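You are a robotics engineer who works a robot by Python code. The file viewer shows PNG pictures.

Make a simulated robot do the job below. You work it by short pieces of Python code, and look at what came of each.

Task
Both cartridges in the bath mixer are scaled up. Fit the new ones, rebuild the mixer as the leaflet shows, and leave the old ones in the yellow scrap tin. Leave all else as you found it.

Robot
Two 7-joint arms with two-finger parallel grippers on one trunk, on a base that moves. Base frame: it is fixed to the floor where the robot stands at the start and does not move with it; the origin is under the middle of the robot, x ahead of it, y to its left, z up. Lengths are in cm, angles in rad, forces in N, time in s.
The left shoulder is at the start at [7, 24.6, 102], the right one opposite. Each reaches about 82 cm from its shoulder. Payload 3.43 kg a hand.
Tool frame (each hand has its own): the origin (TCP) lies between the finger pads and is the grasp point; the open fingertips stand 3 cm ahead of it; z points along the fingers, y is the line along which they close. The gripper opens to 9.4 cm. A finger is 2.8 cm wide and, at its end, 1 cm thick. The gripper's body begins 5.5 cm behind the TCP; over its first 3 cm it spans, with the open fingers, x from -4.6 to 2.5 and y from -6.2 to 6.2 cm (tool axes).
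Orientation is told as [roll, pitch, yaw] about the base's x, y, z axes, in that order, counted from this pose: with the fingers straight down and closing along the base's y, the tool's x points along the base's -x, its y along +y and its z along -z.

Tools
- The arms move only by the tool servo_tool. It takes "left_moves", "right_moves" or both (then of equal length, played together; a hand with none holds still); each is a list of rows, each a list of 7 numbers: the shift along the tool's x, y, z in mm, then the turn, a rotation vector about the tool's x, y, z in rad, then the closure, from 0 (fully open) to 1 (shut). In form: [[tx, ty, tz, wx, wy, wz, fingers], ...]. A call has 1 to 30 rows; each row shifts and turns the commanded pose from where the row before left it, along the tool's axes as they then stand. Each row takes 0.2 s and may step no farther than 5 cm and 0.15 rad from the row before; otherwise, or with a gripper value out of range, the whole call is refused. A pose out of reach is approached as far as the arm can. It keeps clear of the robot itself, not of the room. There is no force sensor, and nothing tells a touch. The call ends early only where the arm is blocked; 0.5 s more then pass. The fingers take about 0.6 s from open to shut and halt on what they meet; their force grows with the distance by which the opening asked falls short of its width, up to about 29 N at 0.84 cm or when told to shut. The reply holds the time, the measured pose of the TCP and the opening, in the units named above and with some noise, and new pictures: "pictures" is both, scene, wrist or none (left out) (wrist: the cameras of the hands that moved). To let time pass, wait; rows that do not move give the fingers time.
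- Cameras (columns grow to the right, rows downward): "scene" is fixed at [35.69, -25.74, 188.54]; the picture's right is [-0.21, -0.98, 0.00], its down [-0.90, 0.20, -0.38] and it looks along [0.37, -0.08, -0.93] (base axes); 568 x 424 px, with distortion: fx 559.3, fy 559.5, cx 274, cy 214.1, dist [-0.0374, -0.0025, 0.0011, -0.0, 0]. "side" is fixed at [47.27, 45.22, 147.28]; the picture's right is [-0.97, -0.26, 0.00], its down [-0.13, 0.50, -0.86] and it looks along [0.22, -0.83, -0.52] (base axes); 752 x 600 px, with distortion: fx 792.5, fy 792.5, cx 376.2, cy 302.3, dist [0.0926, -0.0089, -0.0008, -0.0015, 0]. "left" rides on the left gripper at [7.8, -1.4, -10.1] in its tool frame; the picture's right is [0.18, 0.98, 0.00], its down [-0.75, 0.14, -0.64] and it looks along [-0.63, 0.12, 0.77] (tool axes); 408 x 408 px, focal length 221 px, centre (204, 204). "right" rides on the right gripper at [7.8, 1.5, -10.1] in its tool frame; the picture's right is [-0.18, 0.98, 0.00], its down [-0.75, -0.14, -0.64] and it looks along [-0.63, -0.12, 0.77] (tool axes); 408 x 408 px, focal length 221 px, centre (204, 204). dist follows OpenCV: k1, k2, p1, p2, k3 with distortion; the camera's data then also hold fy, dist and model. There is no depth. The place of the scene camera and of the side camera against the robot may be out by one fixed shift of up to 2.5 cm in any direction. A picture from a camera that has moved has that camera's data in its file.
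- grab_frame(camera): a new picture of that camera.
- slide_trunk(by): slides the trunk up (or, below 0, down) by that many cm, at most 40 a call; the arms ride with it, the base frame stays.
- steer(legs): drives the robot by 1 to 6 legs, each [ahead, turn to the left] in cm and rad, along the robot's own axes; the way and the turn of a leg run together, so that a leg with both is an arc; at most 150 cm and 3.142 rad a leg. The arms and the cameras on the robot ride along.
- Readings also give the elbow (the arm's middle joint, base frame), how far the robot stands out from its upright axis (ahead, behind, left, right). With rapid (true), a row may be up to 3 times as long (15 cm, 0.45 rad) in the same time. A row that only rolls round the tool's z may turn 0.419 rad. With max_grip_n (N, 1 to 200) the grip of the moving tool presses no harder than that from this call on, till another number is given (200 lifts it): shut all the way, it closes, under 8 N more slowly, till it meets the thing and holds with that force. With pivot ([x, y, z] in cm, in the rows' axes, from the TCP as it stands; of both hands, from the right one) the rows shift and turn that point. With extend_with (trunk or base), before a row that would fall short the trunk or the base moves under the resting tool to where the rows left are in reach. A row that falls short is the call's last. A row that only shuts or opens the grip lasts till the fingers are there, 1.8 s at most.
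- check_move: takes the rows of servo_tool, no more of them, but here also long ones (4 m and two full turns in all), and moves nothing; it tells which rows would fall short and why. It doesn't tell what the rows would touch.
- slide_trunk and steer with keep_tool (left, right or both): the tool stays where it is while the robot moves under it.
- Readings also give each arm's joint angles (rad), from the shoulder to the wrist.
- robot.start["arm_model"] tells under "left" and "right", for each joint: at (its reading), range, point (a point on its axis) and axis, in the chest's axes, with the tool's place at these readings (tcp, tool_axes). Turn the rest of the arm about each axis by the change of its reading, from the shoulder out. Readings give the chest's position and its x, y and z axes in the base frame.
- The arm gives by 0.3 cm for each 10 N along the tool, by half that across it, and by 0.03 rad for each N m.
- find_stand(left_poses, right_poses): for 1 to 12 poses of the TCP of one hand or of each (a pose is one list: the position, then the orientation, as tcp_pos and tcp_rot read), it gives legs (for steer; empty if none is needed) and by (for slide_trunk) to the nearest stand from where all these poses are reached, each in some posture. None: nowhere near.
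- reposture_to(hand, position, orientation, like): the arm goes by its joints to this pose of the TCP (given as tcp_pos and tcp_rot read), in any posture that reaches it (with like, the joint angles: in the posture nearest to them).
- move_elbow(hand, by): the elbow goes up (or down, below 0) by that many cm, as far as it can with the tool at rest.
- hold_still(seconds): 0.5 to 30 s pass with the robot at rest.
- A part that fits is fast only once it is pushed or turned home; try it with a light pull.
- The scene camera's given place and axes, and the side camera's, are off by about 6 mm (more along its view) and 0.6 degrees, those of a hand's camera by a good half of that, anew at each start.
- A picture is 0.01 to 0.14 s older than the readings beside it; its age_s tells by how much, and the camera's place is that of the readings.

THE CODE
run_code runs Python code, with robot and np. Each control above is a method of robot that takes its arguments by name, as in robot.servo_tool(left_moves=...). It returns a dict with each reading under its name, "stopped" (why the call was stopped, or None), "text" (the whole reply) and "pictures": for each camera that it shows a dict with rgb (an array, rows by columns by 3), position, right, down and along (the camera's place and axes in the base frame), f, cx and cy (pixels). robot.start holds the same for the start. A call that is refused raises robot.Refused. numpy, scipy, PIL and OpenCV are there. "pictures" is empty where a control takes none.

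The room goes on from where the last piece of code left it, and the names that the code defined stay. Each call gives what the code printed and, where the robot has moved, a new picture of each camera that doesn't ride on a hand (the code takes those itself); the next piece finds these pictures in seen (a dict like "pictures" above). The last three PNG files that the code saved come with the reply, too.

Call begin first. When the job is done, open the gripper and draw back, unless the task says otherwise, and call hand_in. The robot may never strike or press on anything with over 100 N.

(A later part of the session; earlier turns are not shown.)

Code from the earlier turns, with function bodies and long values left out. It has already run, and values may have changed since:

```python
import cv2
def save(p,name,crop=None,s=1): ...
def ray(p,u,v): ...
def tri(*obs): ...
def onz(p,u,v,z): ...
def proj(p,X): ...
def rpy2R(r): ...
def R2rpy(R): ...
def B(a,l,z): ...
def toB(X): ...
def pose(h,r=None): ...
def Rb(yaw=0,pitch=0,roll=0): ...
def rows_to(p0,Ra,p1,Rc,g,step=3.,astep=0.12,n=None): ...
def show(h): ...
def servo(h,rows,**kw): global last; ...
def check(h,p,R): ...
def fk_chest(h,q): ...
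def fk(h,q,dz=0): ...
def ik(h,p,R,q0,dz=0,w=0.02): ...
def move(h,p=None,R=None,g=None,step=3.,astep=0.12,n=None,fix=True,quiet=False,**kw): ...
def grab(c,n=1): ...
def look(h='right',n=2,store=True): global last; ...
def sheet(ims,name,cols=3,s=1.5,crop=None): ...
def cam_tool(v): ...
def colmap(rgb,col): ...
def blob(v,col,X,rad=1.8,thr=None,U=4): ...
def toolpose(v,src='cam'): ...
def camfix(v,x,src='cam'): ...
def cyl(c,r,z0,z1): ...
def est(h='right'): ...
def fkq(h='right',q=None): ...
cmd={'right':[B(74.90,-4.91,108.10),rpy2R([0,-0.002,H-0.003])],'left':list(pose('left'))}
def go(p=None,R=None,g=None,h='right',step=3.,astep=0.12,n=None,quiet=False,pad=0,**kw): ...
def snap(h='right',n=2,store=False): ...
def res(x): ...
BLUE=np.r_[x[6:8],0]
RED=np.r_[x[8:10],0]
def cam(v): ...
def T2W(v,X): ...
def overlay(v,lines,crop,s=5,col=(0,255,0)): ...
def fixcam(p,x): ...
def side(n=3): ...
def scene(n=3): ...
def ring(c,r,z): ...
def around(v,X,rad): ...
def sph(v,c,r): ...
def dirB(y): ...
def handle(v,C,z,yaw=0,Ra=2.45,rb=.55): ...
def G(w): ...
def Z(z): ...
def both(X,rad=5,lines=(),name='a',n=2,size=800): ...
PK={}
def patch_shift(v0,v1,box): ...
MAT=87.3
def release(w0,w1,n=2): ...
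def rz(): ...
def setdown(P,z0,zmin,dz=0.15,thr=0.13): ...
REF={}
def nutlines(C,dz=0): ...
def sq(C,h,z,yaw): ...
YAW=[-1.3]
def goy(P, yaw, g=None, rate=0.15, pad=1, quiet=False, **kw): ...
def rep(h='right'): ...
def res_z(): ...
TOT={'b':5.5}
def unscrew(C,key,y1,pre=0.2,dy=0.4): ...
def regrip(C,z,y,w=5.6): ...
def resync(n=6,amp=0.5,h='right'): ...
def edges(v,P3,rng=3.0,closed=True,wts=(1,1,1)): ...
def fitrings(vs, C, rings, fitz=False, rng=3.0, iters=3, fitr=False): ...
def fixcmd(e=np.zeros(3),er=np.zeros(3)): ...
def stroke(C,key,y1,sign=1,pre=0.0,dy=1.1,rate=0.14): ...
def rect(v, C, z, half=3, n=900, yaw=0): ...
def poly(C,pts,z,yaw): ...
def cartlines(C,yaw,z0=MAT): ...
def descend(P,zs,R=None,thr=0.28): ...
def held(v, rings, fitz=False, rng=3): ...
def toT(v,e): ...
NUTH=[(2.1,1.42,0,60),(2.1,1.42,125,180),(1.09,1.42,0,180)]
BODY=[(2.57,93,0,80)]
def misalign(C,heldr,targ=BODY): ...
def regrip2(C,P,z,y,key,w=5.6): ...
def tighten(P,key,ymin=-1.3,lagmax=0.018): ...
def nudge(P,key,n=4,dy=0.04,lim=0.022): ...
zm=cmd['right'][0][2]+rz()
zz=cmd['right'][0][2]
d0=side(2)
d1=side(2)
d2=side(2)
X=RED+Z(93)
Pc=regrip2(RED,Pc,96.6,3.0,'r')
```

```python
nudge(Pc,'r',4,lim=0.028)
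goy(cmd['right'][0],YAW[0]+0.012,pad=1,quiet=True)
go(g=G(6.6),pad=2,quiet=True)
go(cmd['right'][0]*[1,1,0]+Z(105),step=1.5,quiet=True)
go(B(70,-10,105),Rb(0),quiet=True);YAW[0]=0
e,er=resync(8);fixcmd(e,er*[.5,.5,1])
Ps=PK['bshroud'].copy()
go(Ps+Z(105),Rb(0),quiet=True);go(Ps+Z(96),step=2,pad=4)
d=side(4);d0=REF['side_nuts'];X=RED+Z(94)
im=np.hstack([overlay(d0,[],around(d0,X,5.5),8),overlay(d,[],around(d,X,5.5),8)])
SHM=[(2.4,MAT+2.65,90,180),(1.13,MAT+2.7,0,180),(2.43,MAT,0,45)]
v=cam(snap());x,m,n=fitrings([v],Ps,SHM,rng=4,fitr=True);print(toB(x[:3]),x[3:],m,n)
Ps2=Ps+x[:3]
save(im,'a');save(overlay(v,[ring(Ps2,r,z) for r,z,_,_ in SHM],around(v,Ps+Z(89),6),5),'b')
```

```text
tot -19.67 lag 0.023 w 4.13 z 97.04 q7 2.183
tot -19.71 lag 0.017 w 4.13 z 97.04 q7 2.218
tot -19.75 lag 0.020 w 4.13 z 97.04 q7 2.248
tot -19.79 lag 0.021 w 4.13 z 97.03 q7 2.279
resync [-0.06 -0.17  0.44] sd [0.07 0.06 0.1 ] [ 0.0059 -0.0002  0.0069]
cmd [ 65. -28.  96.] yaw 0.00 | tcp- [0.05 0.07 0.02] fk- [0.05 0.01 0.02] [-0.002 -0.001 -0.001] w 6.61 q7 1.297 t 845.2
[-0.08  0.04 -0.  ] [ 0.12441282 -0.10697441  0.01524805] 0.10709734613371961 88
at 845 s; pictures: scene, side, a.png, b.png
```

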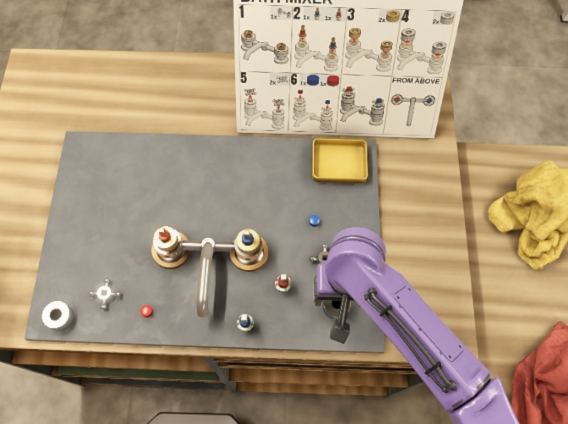

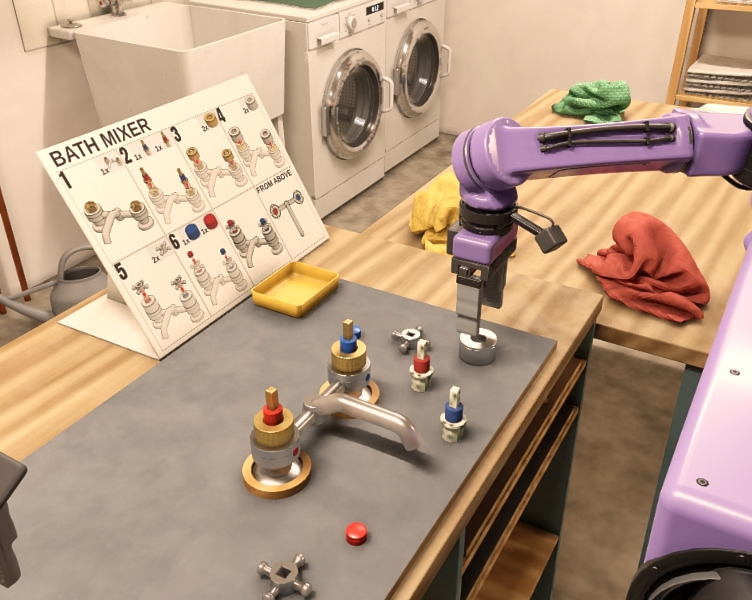

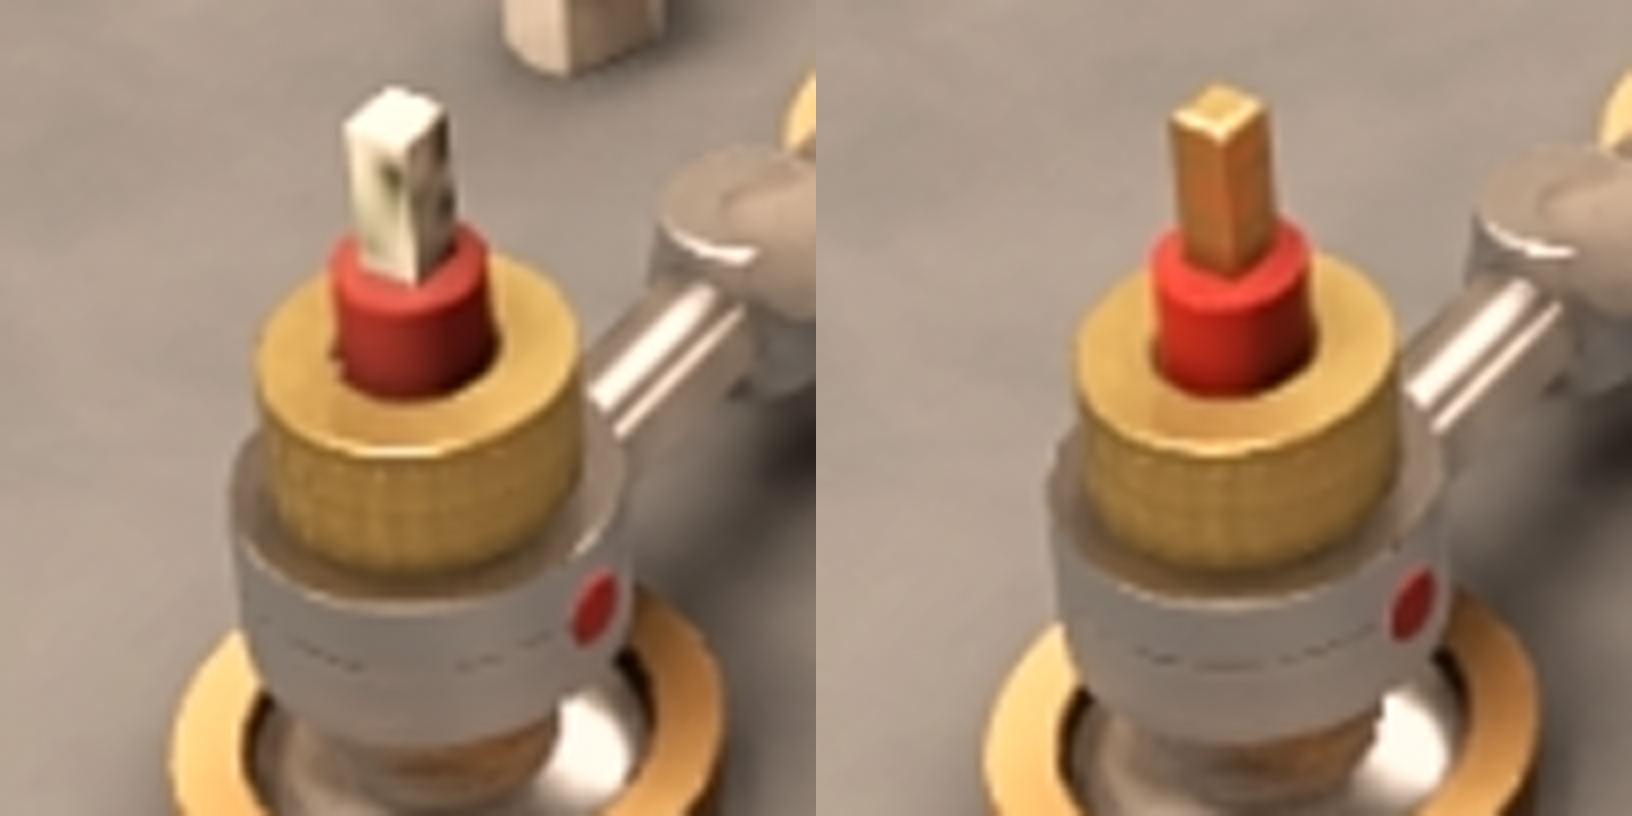

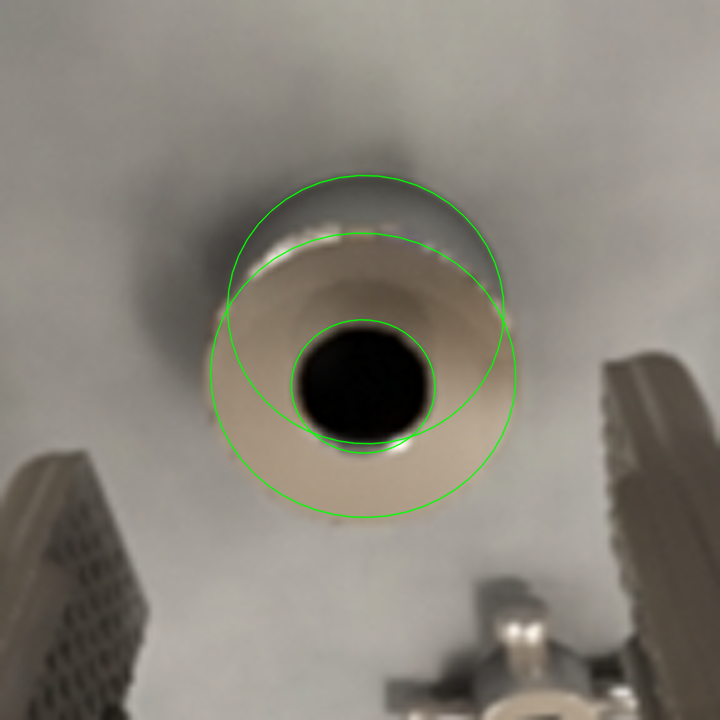

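```python
SHM=[(2.47,MAT+2.6,100,180),(1.06,MAT+2.7,0,180),(2.43,MAT,0,45)]
def pick(P,z,rings,n=2,tol=0.06):
    go(P*[1,1,0]+Z(z),step=1,pad=4,quiet=True)
    for i in range(n):
        v=cam(snap());x,m,k=fitrings([v],P*[1,1,0],rings);e=(P+x[:3]-cmd['right'][0])*[1,1,0];print('  pick',toB(e),round(m,2),k)
        assert np.linalg.norm(e)<0.45
        if np.linalg.norm(e)<tol: break
        go(cmd['right'][0]+0.6*e,pad=3,quiet=True)
    go(g=1,pad=2,max_grip_n=12,quiet=True);go(g=1,pad=1,max_grip_n=25)
    go(cmd['right'][0]+Z(1),step=.5,quiet=True);go(P*[1,1,0]+Z(105),step=2,pad=1,quiet=True)
pick(Ps2,91.05,SHM)
SHH=[(2.47,1.15,125,180),(1.06,1.05,0,180),(2.43,3.75,0,45)]
def centre(C,H_,targ=BODY,n=4,tol=0.05):
    for i in range(n):
        e=misalign(C,H_,targ);assert np.linalg.norm(e)<0.45
        if np.linalg.norm(e)<tol: break
        go(cmd['right'][0]+0.65*e,pad=4,quiet=True)
go(BLUE+Z(105),Rb(0.5),quiet=True);go(BLUE+Z(103),step=1,pad=4)
centre(BLUE,SHH,n=2,tol=.12)
descend(cmd['right'][0],[102,101,100,99.5,99.1])
centre(BLUE,SHH,[(2.57,93,0,65)])
v,d,_=both(BLUE+Z(96),4.5)
```

```text
pick [ 0.08  0.03 -0.  ] 0.59 72
  pick [-0.01  0.01 -0.  ] 0.51 75
cmd [ 64.96 -27.94  91.05] yaw 0.00 | tcp- [0.17 0.01 0.1 ] fk- [ 0.08 -0.05  0.  ] [-0.002  0.001  0.001] w 4.89 q7 1.225 t 850.3
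cmd [ 75.05 -11.42 103.  ] yaw 0.50 | tcp- [-0.04  0.11 -0.05] fk- [-0.02  0.07 -0.01] [-0.001  0.    -0.003] w 4.89 q7 1.007 t 856.3
  target-held B [ 0.04 -0.05 -0.  ] tool [-0.01 -0.06  0.  ] held [0.08 0.03 0.  ] 0.41 60 0.19 23 tcp- [-0.04  0.11 -0.05]
102.00:-0.08(-0.13,0.05) 101.00:0.05(-0.11,0.07) 100.00:0.02(-0.02,0.02) 99.50:-0.01(-0.03,0.01) 99.10:-0.00(0.04,-0.05)
  target-held B [-0.08 -0.09 -0.  ] tool [ 0.12 -0.04  0.  ] held [-0.06  0.03  0.  ] 0.36 60 0.1 19 tcp- [ 0.04 -0.05 -0.03]
  target-held B [-0.08  0.   -0.  ] tool [0.07 0.04 0.  ] held [-0.09  0.    0.  ] 0.28 58 0.19 19 tcp- [-0.11  0.09  0.02]
  target-held B [-0.09 -0.   -0.  ] tool [0.08 0.04 0.  ] held [-0.09  0.    0.  ] 0.26 56 0.12 19 tcp- [-0.06  0.08  0.02]
  target-held B [ 0.05 -0.02 -0.  ] tool [-0.04 -0.04  0.  ] held [-0.06  0.04  0.  ] 0.23 55 0.1 18 tcp- [0.02 0.1  0.09]
at 864 s; pictures: scene, side, a.png
```

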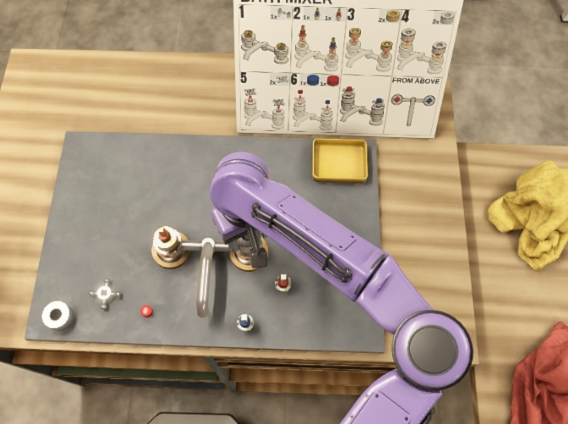

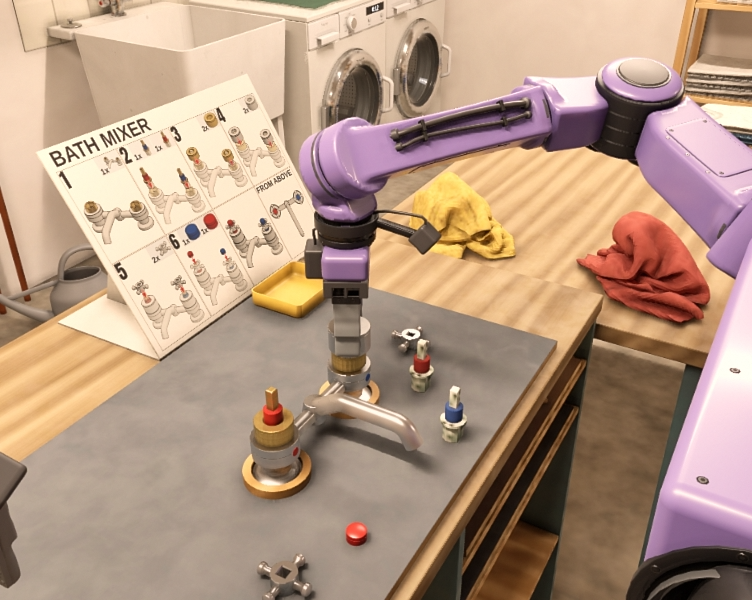

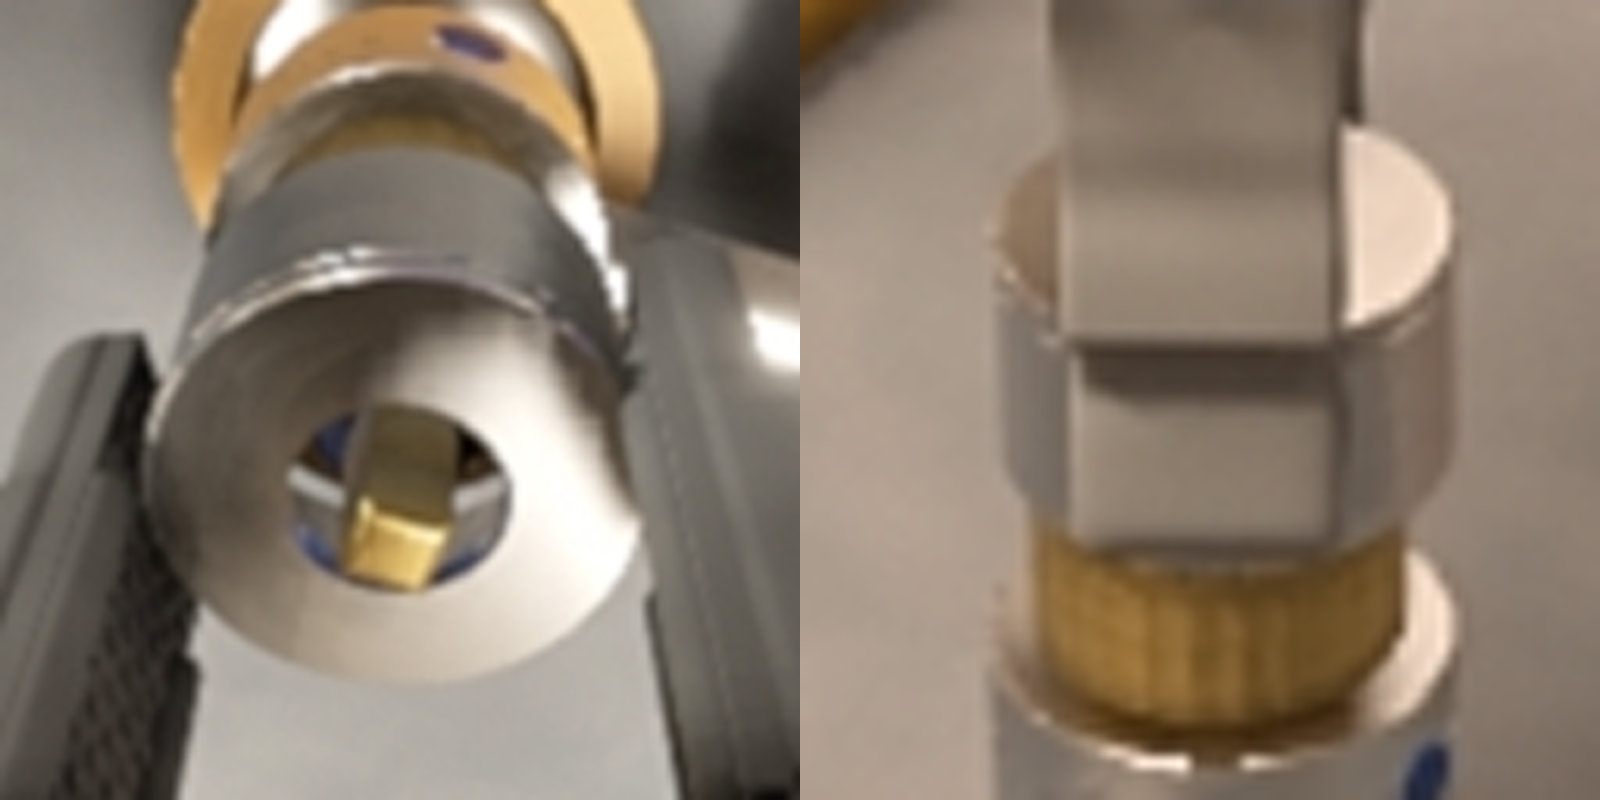

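```python
Pi=cmd['right'][0]+B(0.04,0.02,0)
ok=descend(Pi,[98.9,98.7,98.5,98.2,97.9,97.7,97.5,97.2,96.95],thr=0.24)
if ok: descend(Pi,[96.8,96.65,96.5,96.35],thr=0.33)
v,d,_=both(BLUE+Z(95),4.5)
```

```text
98.90:-0.02(-0.09,0.14) 98.70:-0.02(0.03,-0.01) 98.50:-0.01(0.07,0.01) 98.20:0.03(0.01,-0.14) 97.90:0.06(0.02,0.01) 97.70:0.09(-0.06,-0.03) 97.50:0.02(0.18,-0.06) 97.20:0.11(-0.06,0.09) 96.95:0.02(-0.02,0.08)
96.80:0.03(0.02,0.06) 96.65:0.11(0.01,-0.02) 96.50:0.06(-0.09,0.04) 96.35:0.22(-0.09,0.04)
at 874 s; pictures: scene, side, a.png
```

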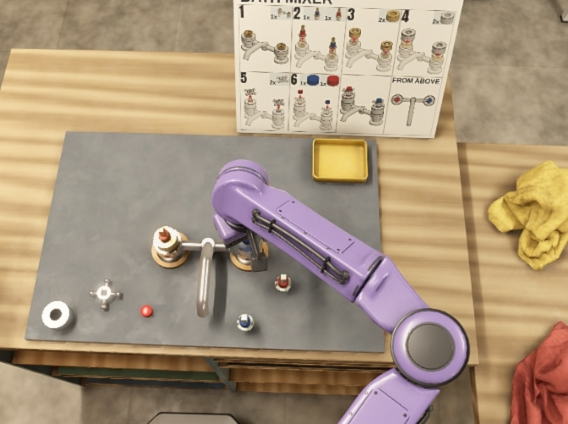

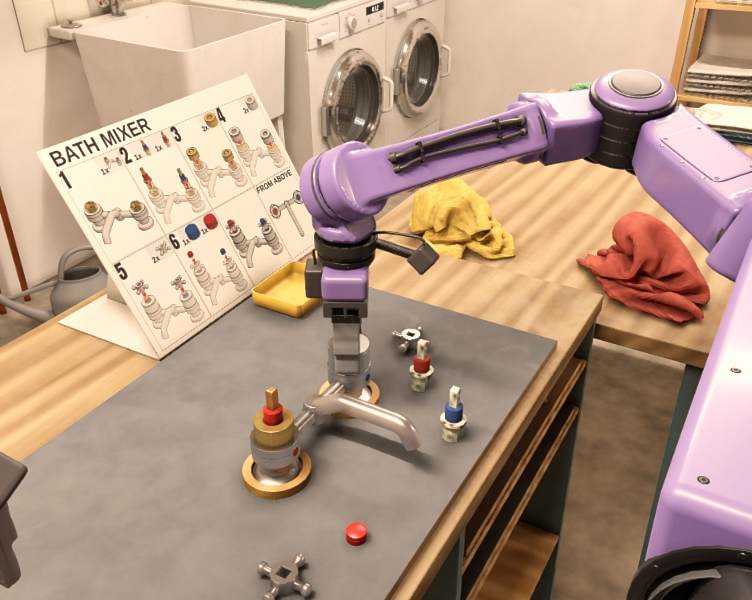

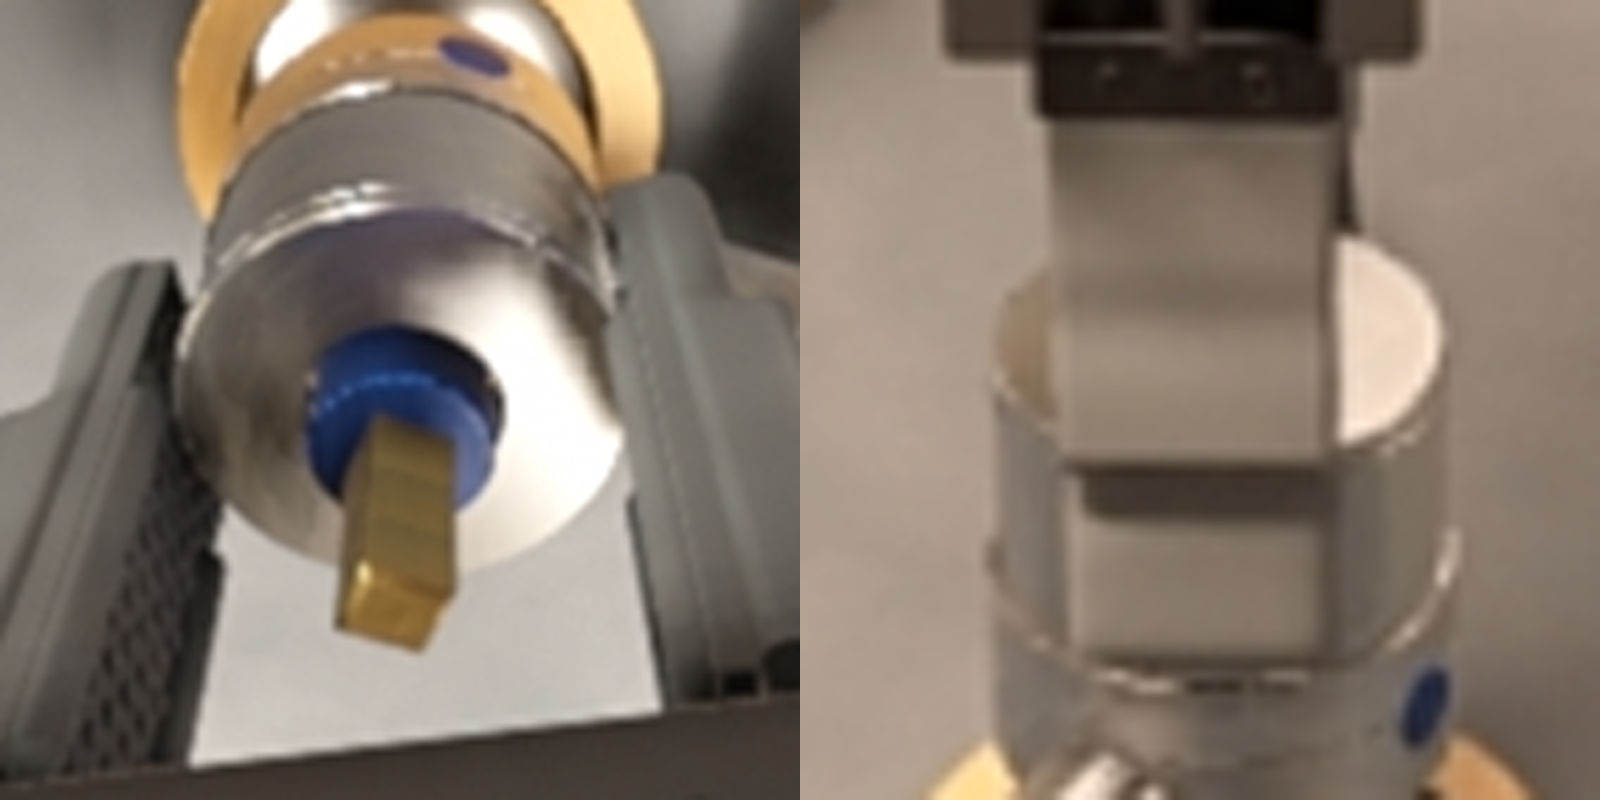

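```python
descend(Pi,[96.2],thr=0.6)
go(Pi*[1,1,0]+Z(96.55),pad=1,quiet=True);release(4.9,6.5)
go(Pi*[1,1,0]+Z(105),step=1.5,quiet=True)
Ps=PK['rshroud'].copy()
go(Ps+Z(105),Rb(0),quiet=True);go(Ps+Z(96),step=2,pad=4)
v=cam(snap());x,m,n=fitrings([v],Ps,SHM,rng=4);print(toB(x[:3]),m,n)
Ps2=Ps+x[:3]
d=side(4);d0=REF['side_shrouds'];X=BLUE+Z(95)
save(np.hstack([cv2.resize(overlay(v,[ring(Ps2,r,z) for r,z,_,_ in SHM],around(v,Ps+Z(89),6),5),(700,700)),cv2.resize(overlay(d,[],around(d,X,5),8),(700,700))]),'a')
```

```text
96.20:0.42(-0.09,0.04)
cmd [ 74.97 -11.48  96.55] yaw 0.50 | tcp- [ 0.19 -0.01  0.18] fk- [ 0.04 -0.01  0.12] [-0.001  0.    -0.003] w 6.49 q7 0.962 t 877.0
cmd [61.5 23.  96. ] yaw 0.00 | tcp- [ 0.13  0.02 -0.05] fk- [ 0.21 -0.    0.03] [-0.002  0.004  0.002] w 6.49 q7 1.85 t 883.7
[-0.17 -0.03  0.  ] 0.3893784634185796 86
at 884 s; pictures: scene, side, a.png
```

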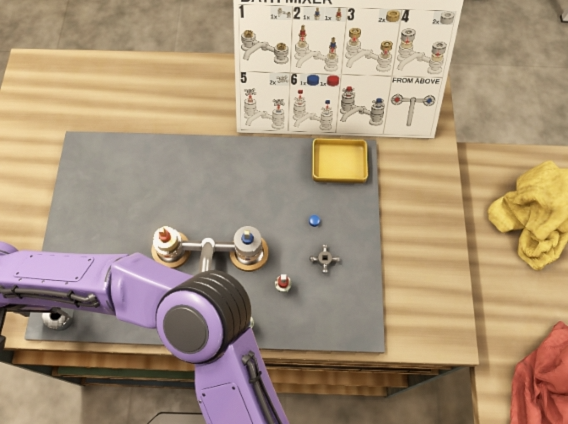

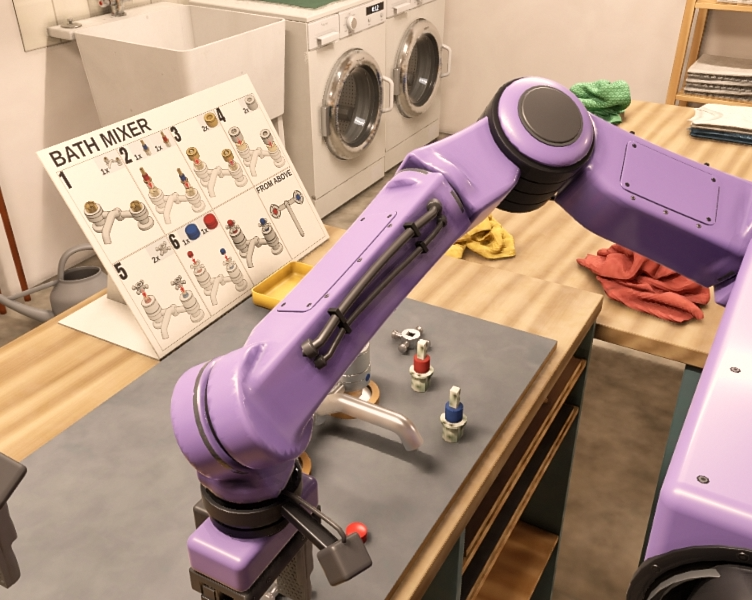

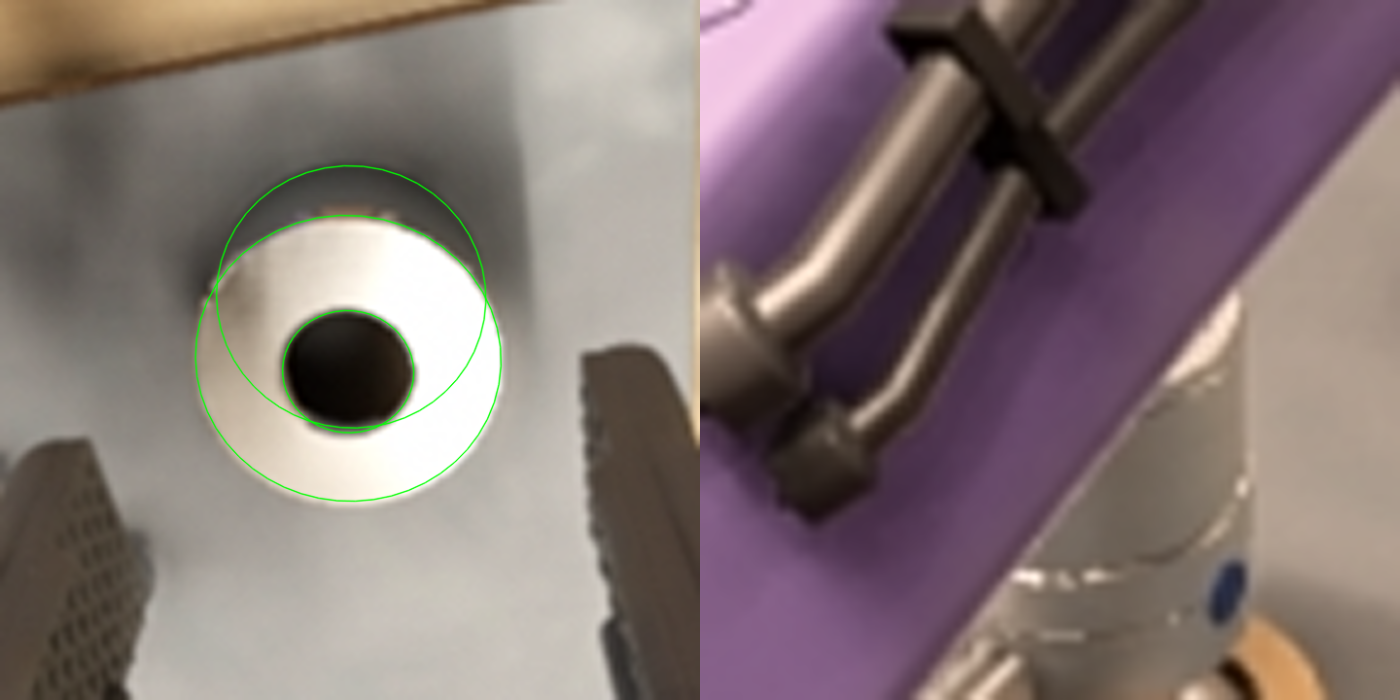

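```python
pick(Ps2,91.1,SHM)
go(RED+Z(105),Rb(0.65),quiet=True);go(RED+Z(103),step=1,pad=4)
centre(RED,SHH,n=2,tol=.12)
descend(cmd['right'][0],[102,101,100,99.5,99.1])
centre(RED,SHH,[(2.57,93,0,65)])
v,d,_=both(RED+Z(96),4.5,lines=[ring(RED,2.45,95.35),ring(RED,2.09,93.1)])
```

```text
pick [ 0.12  0.05 -0.  ] 0.23 63
  pick [ 0.12  0.05 -0.  ] 0.35 62
cmd [61.47 23.04 91.1 ] yaw 0.00 | tcp- [ 0.19 -0.03 -0.06] fk- [ 0.15 -0.06  0.17] [-0.004  0.004  0.002] w 4.77 q7 1.833 t 889.8
cmd [ 75.11   3.58 103.  ] yaw 0.65 | tcp- [ 0.11 -0.1   0.19] fk- [ 0.13 -0.09  0.03] [-0.003  0.004 -0.005] w 4.77 q7 1.025 t 895.9
  target-held B [-0.12  0.24 -0.  ] tool [-0.04  0.26  0.  ] held [ 0.11 -0.03  0.  ] 0.17 48 0.21 23 tcp- [ 0.11 -0.1   0.19]
  target-held B [ 0.    0.01 -0.  ] tool [-0.01  0.    0.  ] held [ 0.11 -0.03  0.  ] 0.26 47 0.16 22 tcp- [ 0.12  0.01 -0.03]
102.00:0.01(0.29,-0.09) 101.00:0.03(0.32,-0.14) 100.00:0.06(0.22,0.07) 99.50:0.02(0.05,0.00) 99.10:0.12(0.15,-0.08)
  target-held B [-0.07 -0.05 -0.  ] tool [ 0.08 -0.    0.  ] held [-0.08 -0.02  0.  ] 0.23 50 0.18 19 tcp- [ 0.15 -0.08  0.17]
  target-held B [-0.07 -0.07 -0.  ] tool [ 0.1  -0.02  0.  ] held [-0.07 -0.06  0.  ] 0.2 47 0.11 18 tcp- [ 0.06  0.03 -0.05]
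  target-held B [-0.05 -0.1  -0.  ] tool [ 0.1  -0.05  0.  ] held [-0.07 -0.03  0.  ] 0.27 53 0.09 18 tcp- [ 0.11  0.08 -0.05]
  target-held B [ 0.02  0.01 -0.  ] tool [-0.02 -0.    0.  ] held [-0.08 -0.05  0.  ] 0.21 51 0.11 19 tcp- [ 0.18 -0.04  0.04]
at 904 s; pictures: scene, side, a.png
```

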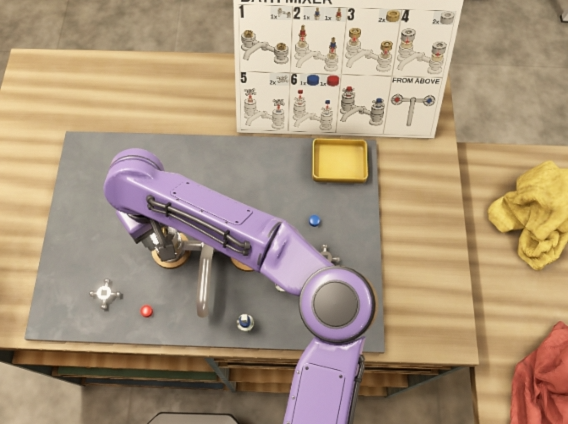

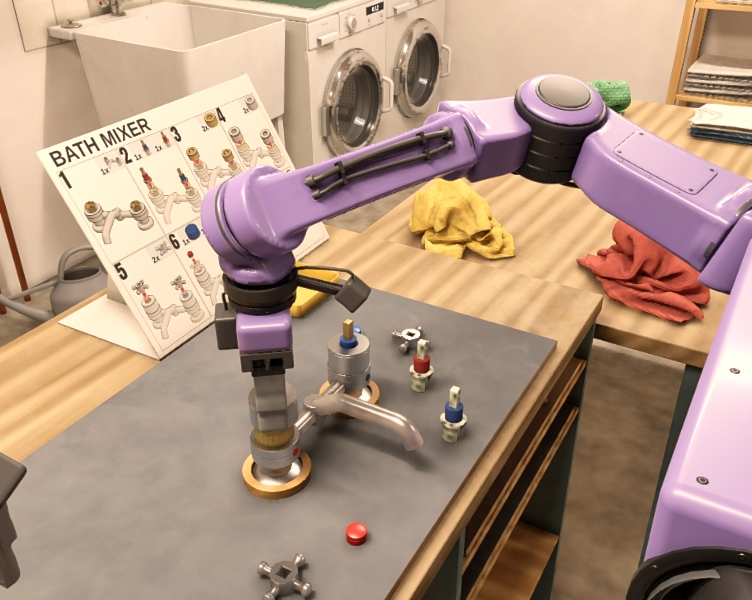

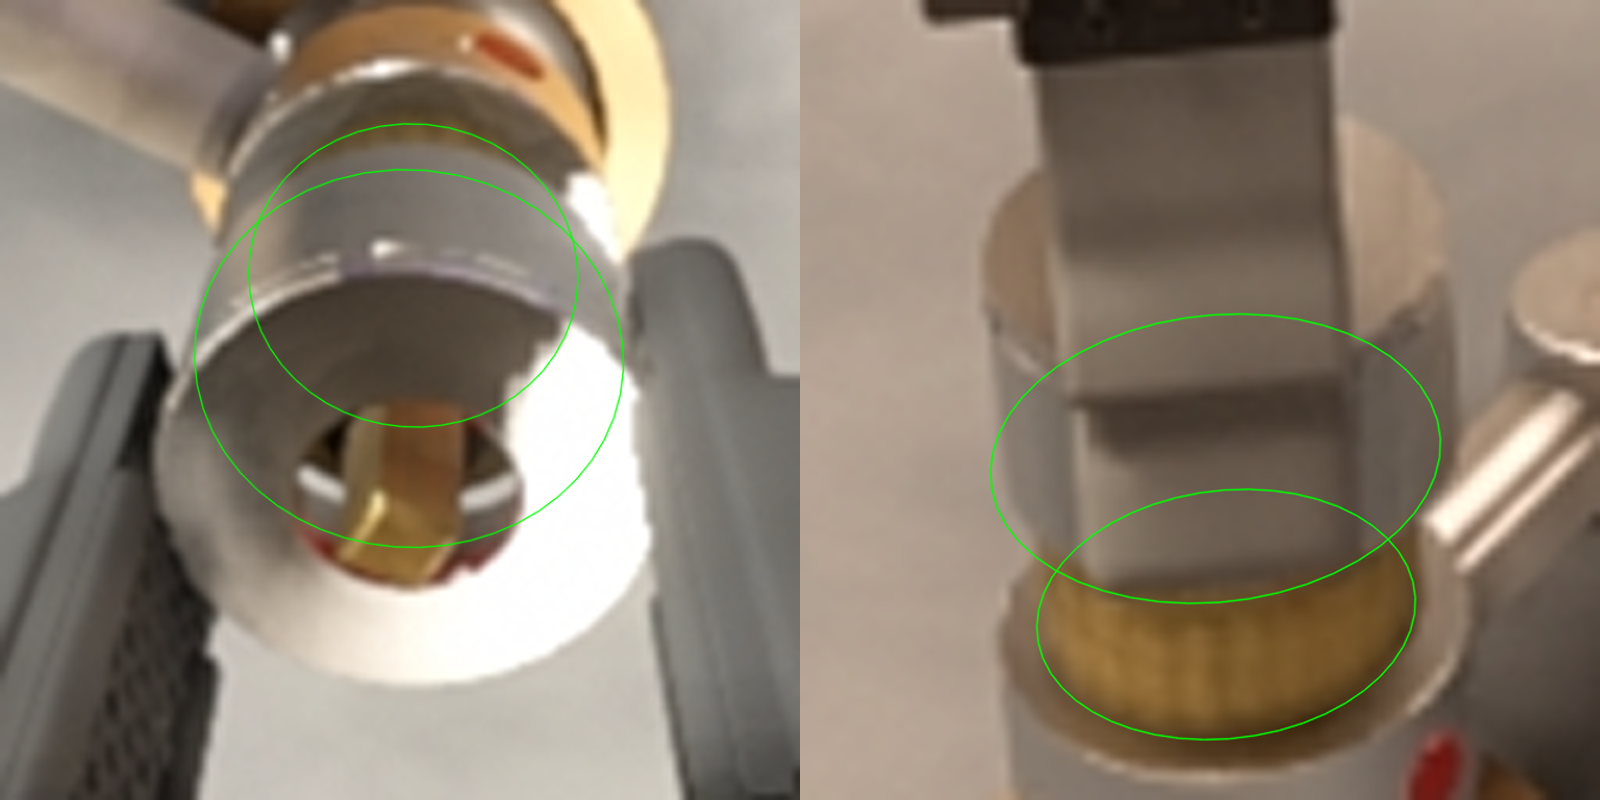

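```python
Pi=cmd['right'][0]+B(0.07,0.0,0)
ok=descend(Pi,[98.9,98.7,98.5,98.2,97.9,97.7,97.5,97.2,96.95],thr=0.27)
if ok: descend(Pi,[96.8,96.65,96.5,96.35,96.2],thr=0.38)
v,d,_=both(RED+Z(95),4.5)
```

```text
98.90:-0.01(0.26,-0.06) 98.70:0.04(0.07,0.07) 98.50:-0.09(0.19,-0.05) 98.20:-0.00(0.22,-0.01) 97.90:-0.07(0.33,0.03) 97.70:-0.05(0.26,0.06) 97.50:0.09(0.13,0.11) 97.20:0.07(0.21,0.16) 96.95:0.05(0.22,0.21)
96.80:0.04(0.21,-0.05) 96.65:-0.02(0.26,0.08) 96.50:0.08(0.22,0.07) 96.35:0.22(0.21,0.06) 96.20:0.36(0.21,0.06)
at 914 s; pictures: scene, side, a.png
```

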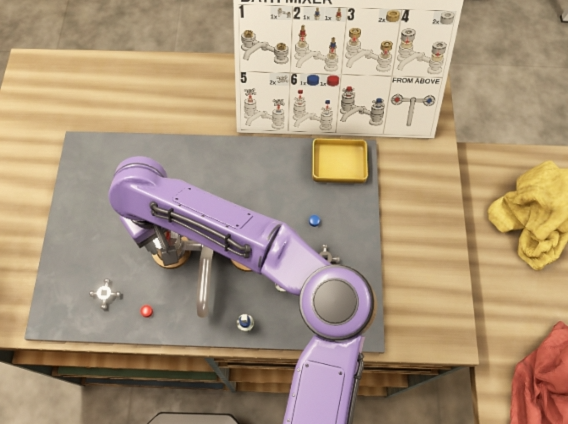

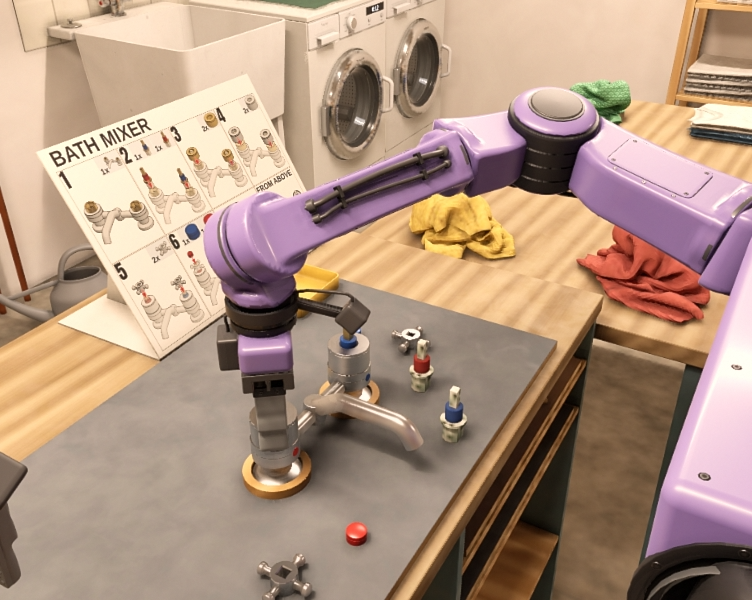

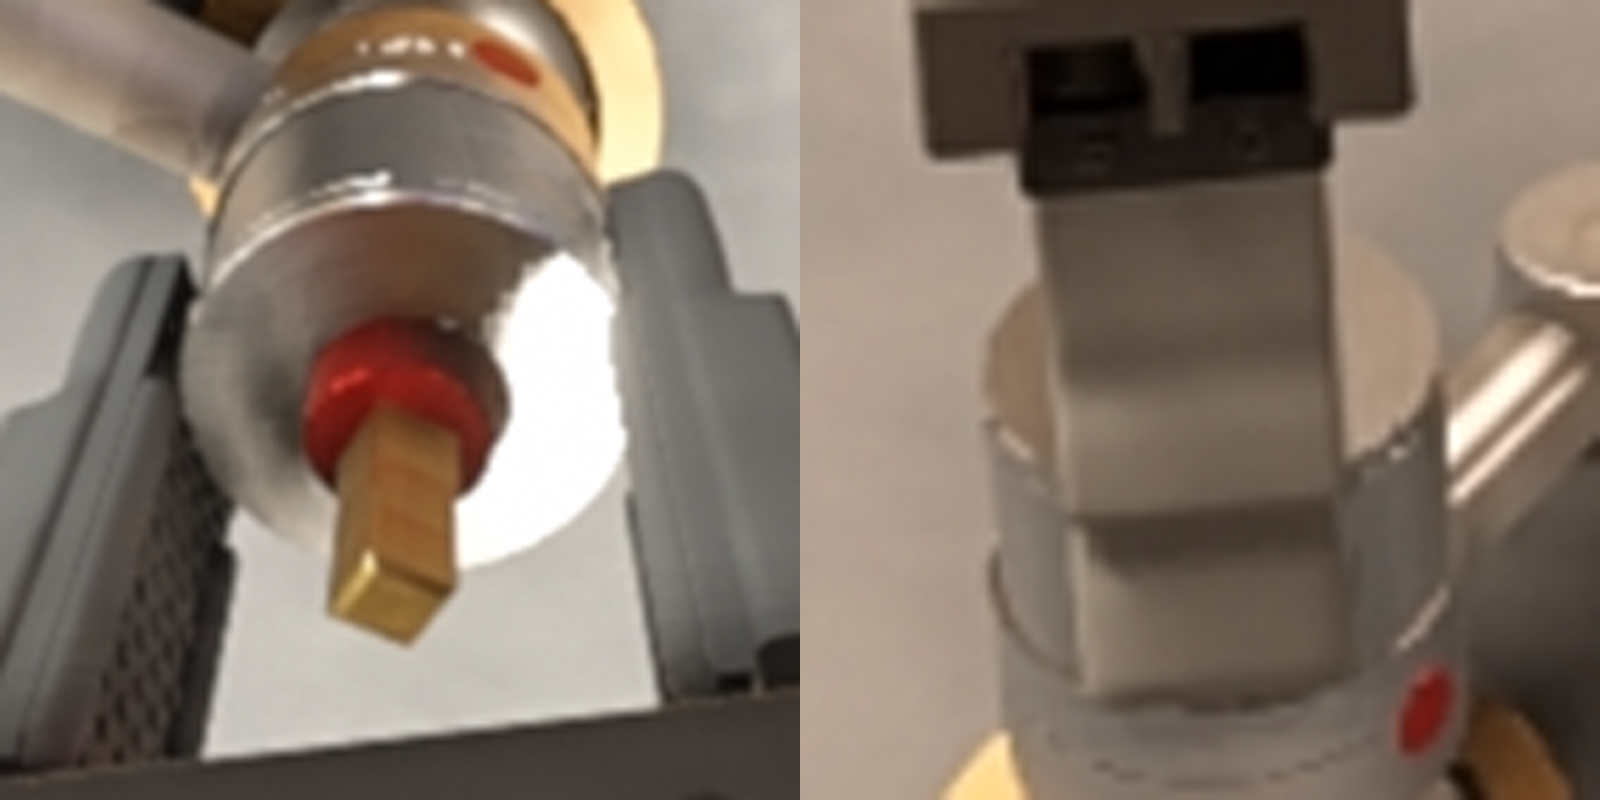

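```python
go(Pi*[1,1,0]+Z(96.55),pad=1,quiet=True);release(4.9,6.5)
go(Pi*[1,1,0]+Z(105),step=1.5,quiet=True)
go(RED+Z(105),Rb(-np.pi/4),quiet=True)
e,er=resync(6);fixcmd(e,er*[.5,.5,1])
ims=[];SPV={}
for k,C in(('r',RED),('b',BLUE)):
    go(C+Z(105),Rb(-np.pi/4),quiet=True);go(C+Z(101),step=1.5,pad=4)
    v=cam(snap(n=4));SPV[k]=v;ims.append(rect(v,C,98.75,1.2,600));go(C+Z(105),quiet=True)
Ph=PK['bhandle'].copy()
go(Ph+Z(105),quiet=True);go(Ph+Z(95),step=2,pad=4)
v=cam(snap(n=3));ims.append(rect(v,Ph,MAT+1.6,3.5,600))
ims+=[rect(REF['r_shroud_on'],RED,98.75,1.2,600),rect(REF['b_shroud_on'],BLUE,98.75,1.2,600)]
d=side(4);d0=REF['side_shrouds'];X=RED+Z(95)
ims.append(cv2.resize(overlay(d,[],(230,300,400,470),4),(600,600)))
sheet(ims,'a',3,1)
```

```text
cmd [74.97  3.59 96.55] yaw 0.65 | tcp- [ 0.07  0.07 -0.06] fk- [0.12 0.04 0.05] [-0.001  0.004  0.004] w 6.47 q7 1.0 t 916.3
resync [ 0.07 -0.08 -0.  ] sd [0.08 0.07 0.04] [-0.0004  0.0042  0.0062]
cmd [ 75.11   3.58 101.  ] yaw -0.79 | tcp- [0.06 0.15 0.12] fk- [0.01 0.07 0.23] [-0.002  0.002 -0.003] w 6.47 q7 2.229 t 927.2
cmd [ 75.05 -11.42 101.  ] yaw -0.79 | tcp- [-0.07  0.19 -0.02] fk- [-0.09  0.09 -0.06] [ 0.     0.    -0.002] w 6.47 q7 2.075 t 931.6
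cmd [ 74. -26.  95.] yaw -0.79 | tcp- [-0.23  0.19  0.  ] fk- [-0.21  0.02  0.09] [-0.001  0.001 -0.004] w 6.47 q7 1.855 t 935.8
at 936 s; pictures: scene, side, a.png
```

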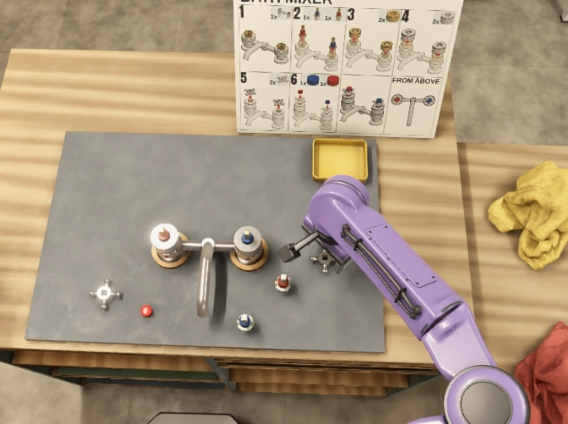

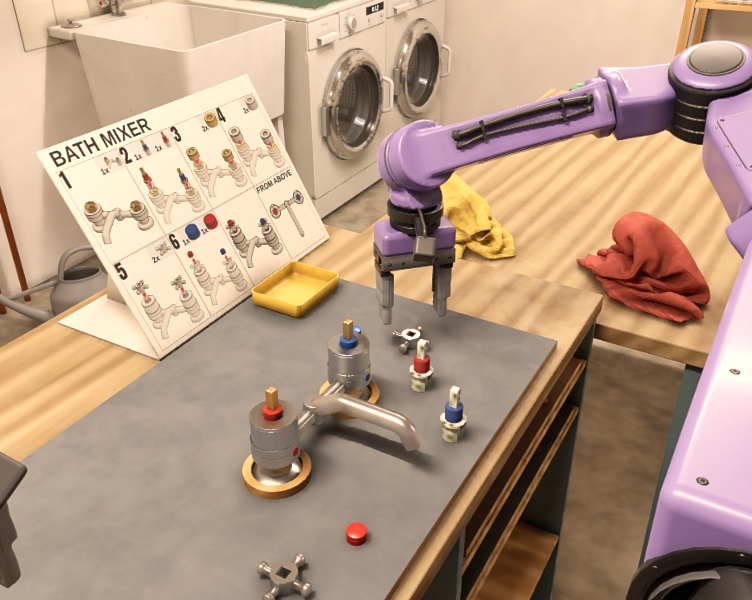

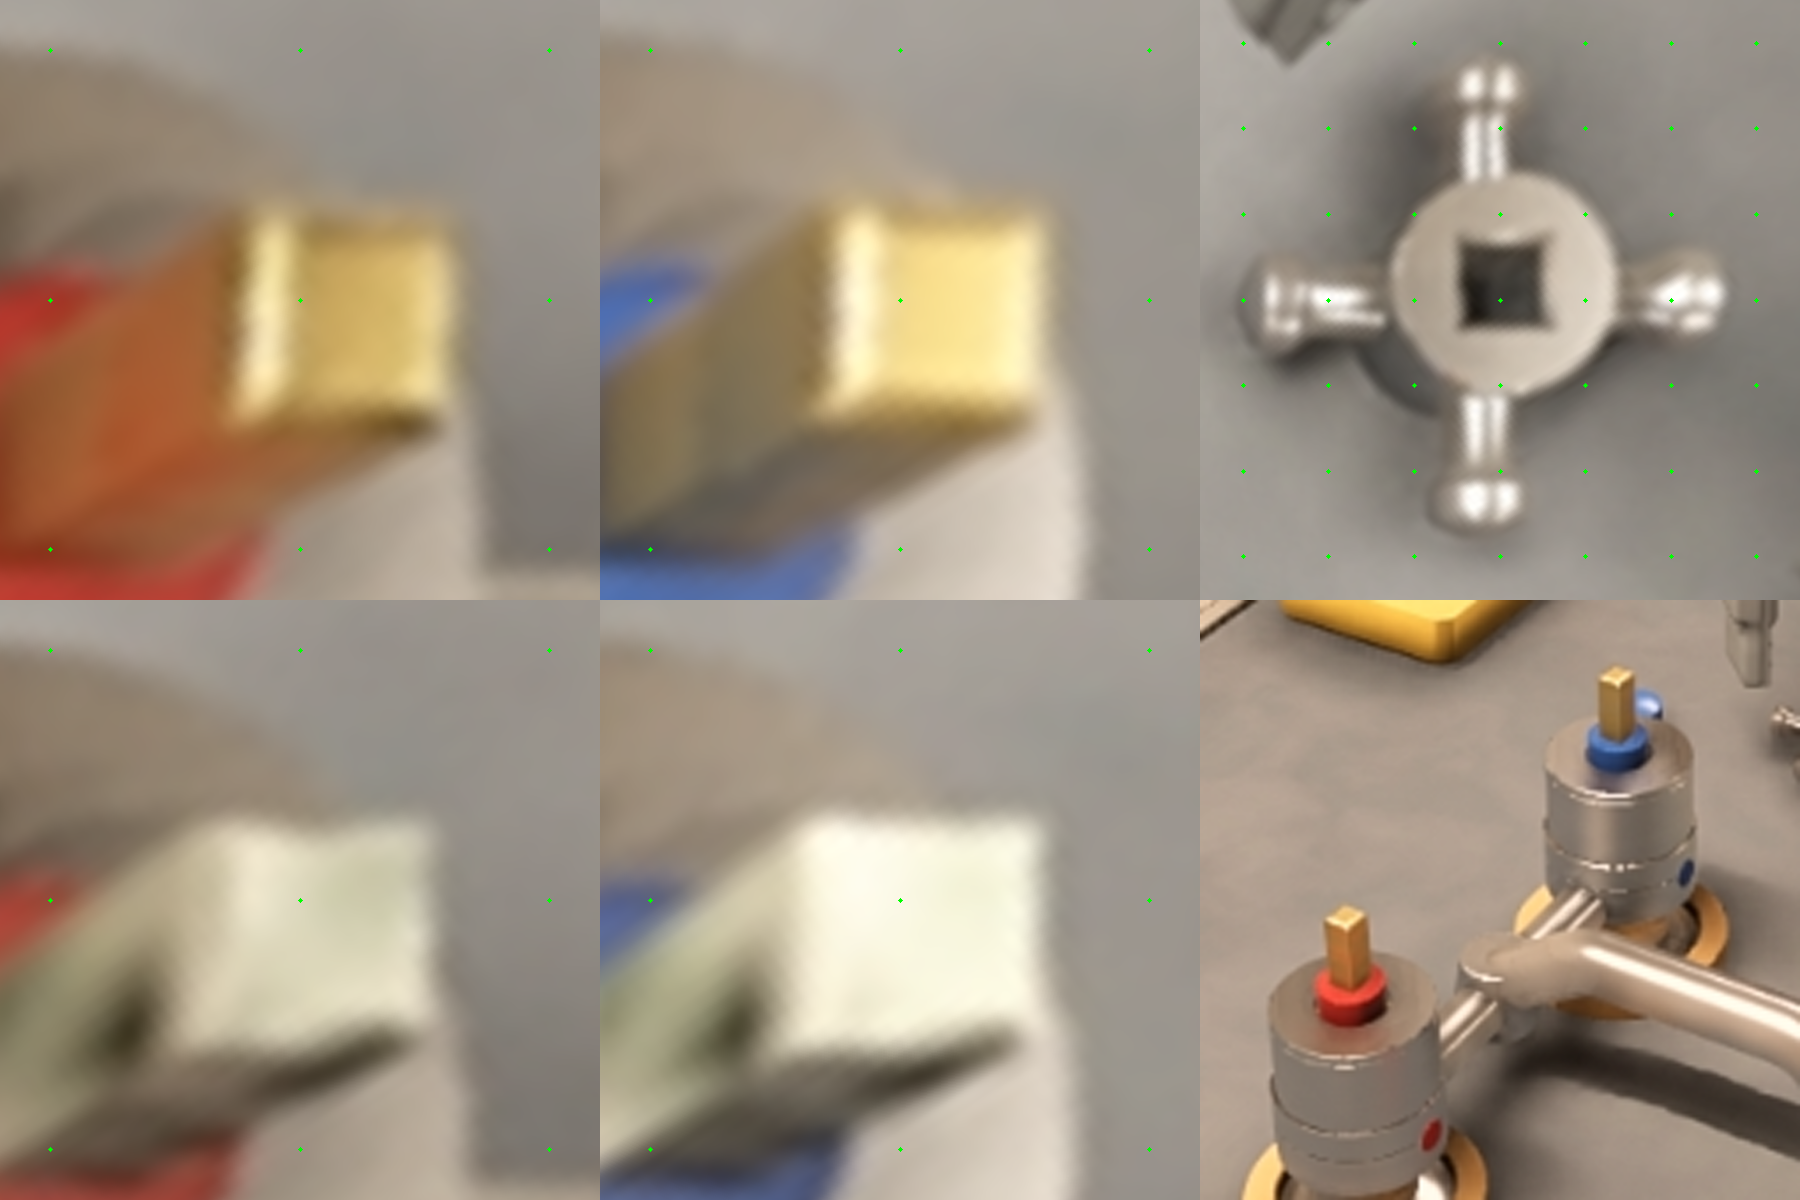

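```python
HM=[(1.3,MAT+1.62,0,180)]
x,m,n=fitrings([v],Ph,HM,rng=4,fitr=True);print(toB(x[:3]),x[3:],m,n)
pick(Ph+x[:3],90.47,HM)
go(BLUE+Z(105),quiet=True);go(BLUE+Z(102.4),step=1,pad=4)
HH=[(1.3,1.55,0,180)];COL=[(1.0,96.45,0,80),(1.04,95.72,0,70)]
e=misalign(BLUE,HH,COL[:1]);e=misalign(BLUE,HH,COL[1:]);e=misalign(BLUE,HH,[(2.43,95.6,0,70)])
v=cam(snap());Ch,_,_=held(v,HH)
v,d,_=both(BLUE+Z(98),4,lines=[ring(Ch,1.3,v['tp'][2]-1.55),ring(BLUE,1.0,96.45),sq(BLUE,.43,98.75,0)])
# the same measure on the frame from when the handle had just come off
v0=REF['bhandle_hold'];Ch0,_,_=held(v0,HH)
for T in(COL[:1],COL[1:]): print('ref',toB(BLUE+fitrings([v0],BLUE,T,rng=4)[0][:3]-Ch0),toT(v0,Ch0-v0['tp']*[1,1,0]))
```

```text
[ 0.2  -0.05  0.  ] [0.00224448] 0.10901029032822529 50
  pick [-0.09 -0.03 -0.  ] 0.18 48
  pick [-0.01 -0.05 -0.  ] 0.19 50
cmd [ 74.14 -26.07  90.47] yaw -0.79 | tcp- [-0.14  0.18 -0.01] fk- [-0.13  0.2  -0.05] [-0.001  0.001 -0.006] w 4.27 q7 1.824 t 941.1
cmd [ 75.05 -11.42 102.4 ] yaw -0.79 | tcp- [-0.1   0.15  0.01] fk- [-0.12  0.05  0.06] [-0.001  0.001 -0.006] w 4.25 q7 2.089 t 946.9
  target-held B [-0.24  0.25 -0.  ] tool [0.35 0.01 0.  ] held [-0.03 -0.01  0.  ] 0.21 47 0.18 24 tcp- [-0.1   0.15  0.01]
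  target-held B [-0.05 -0.03 -0.  ] tool [ 0.02 -0.06  0.  ] held [-0.03 -0.01  0.  ] 0.23 47 0.11 20 tcp- [-0.1   0.15  0.01]
  target-held B [ 0.01 -0.06 -0.  ] tool [-0.05 -0.04  0.  ] held [-0.03 -0.01  0.  ] 0.22 47 0.39 19 tcp- [-0.1   0.15  0.01]
ref [-0.09  0.17 -0.  ] [-0.13 -0.08 -0.  ]
ref [-0.09  0.26 -0.  ] [-0.13 -0.08 -0.  ]
at 947 s; pictures: scene, side, a.png
```

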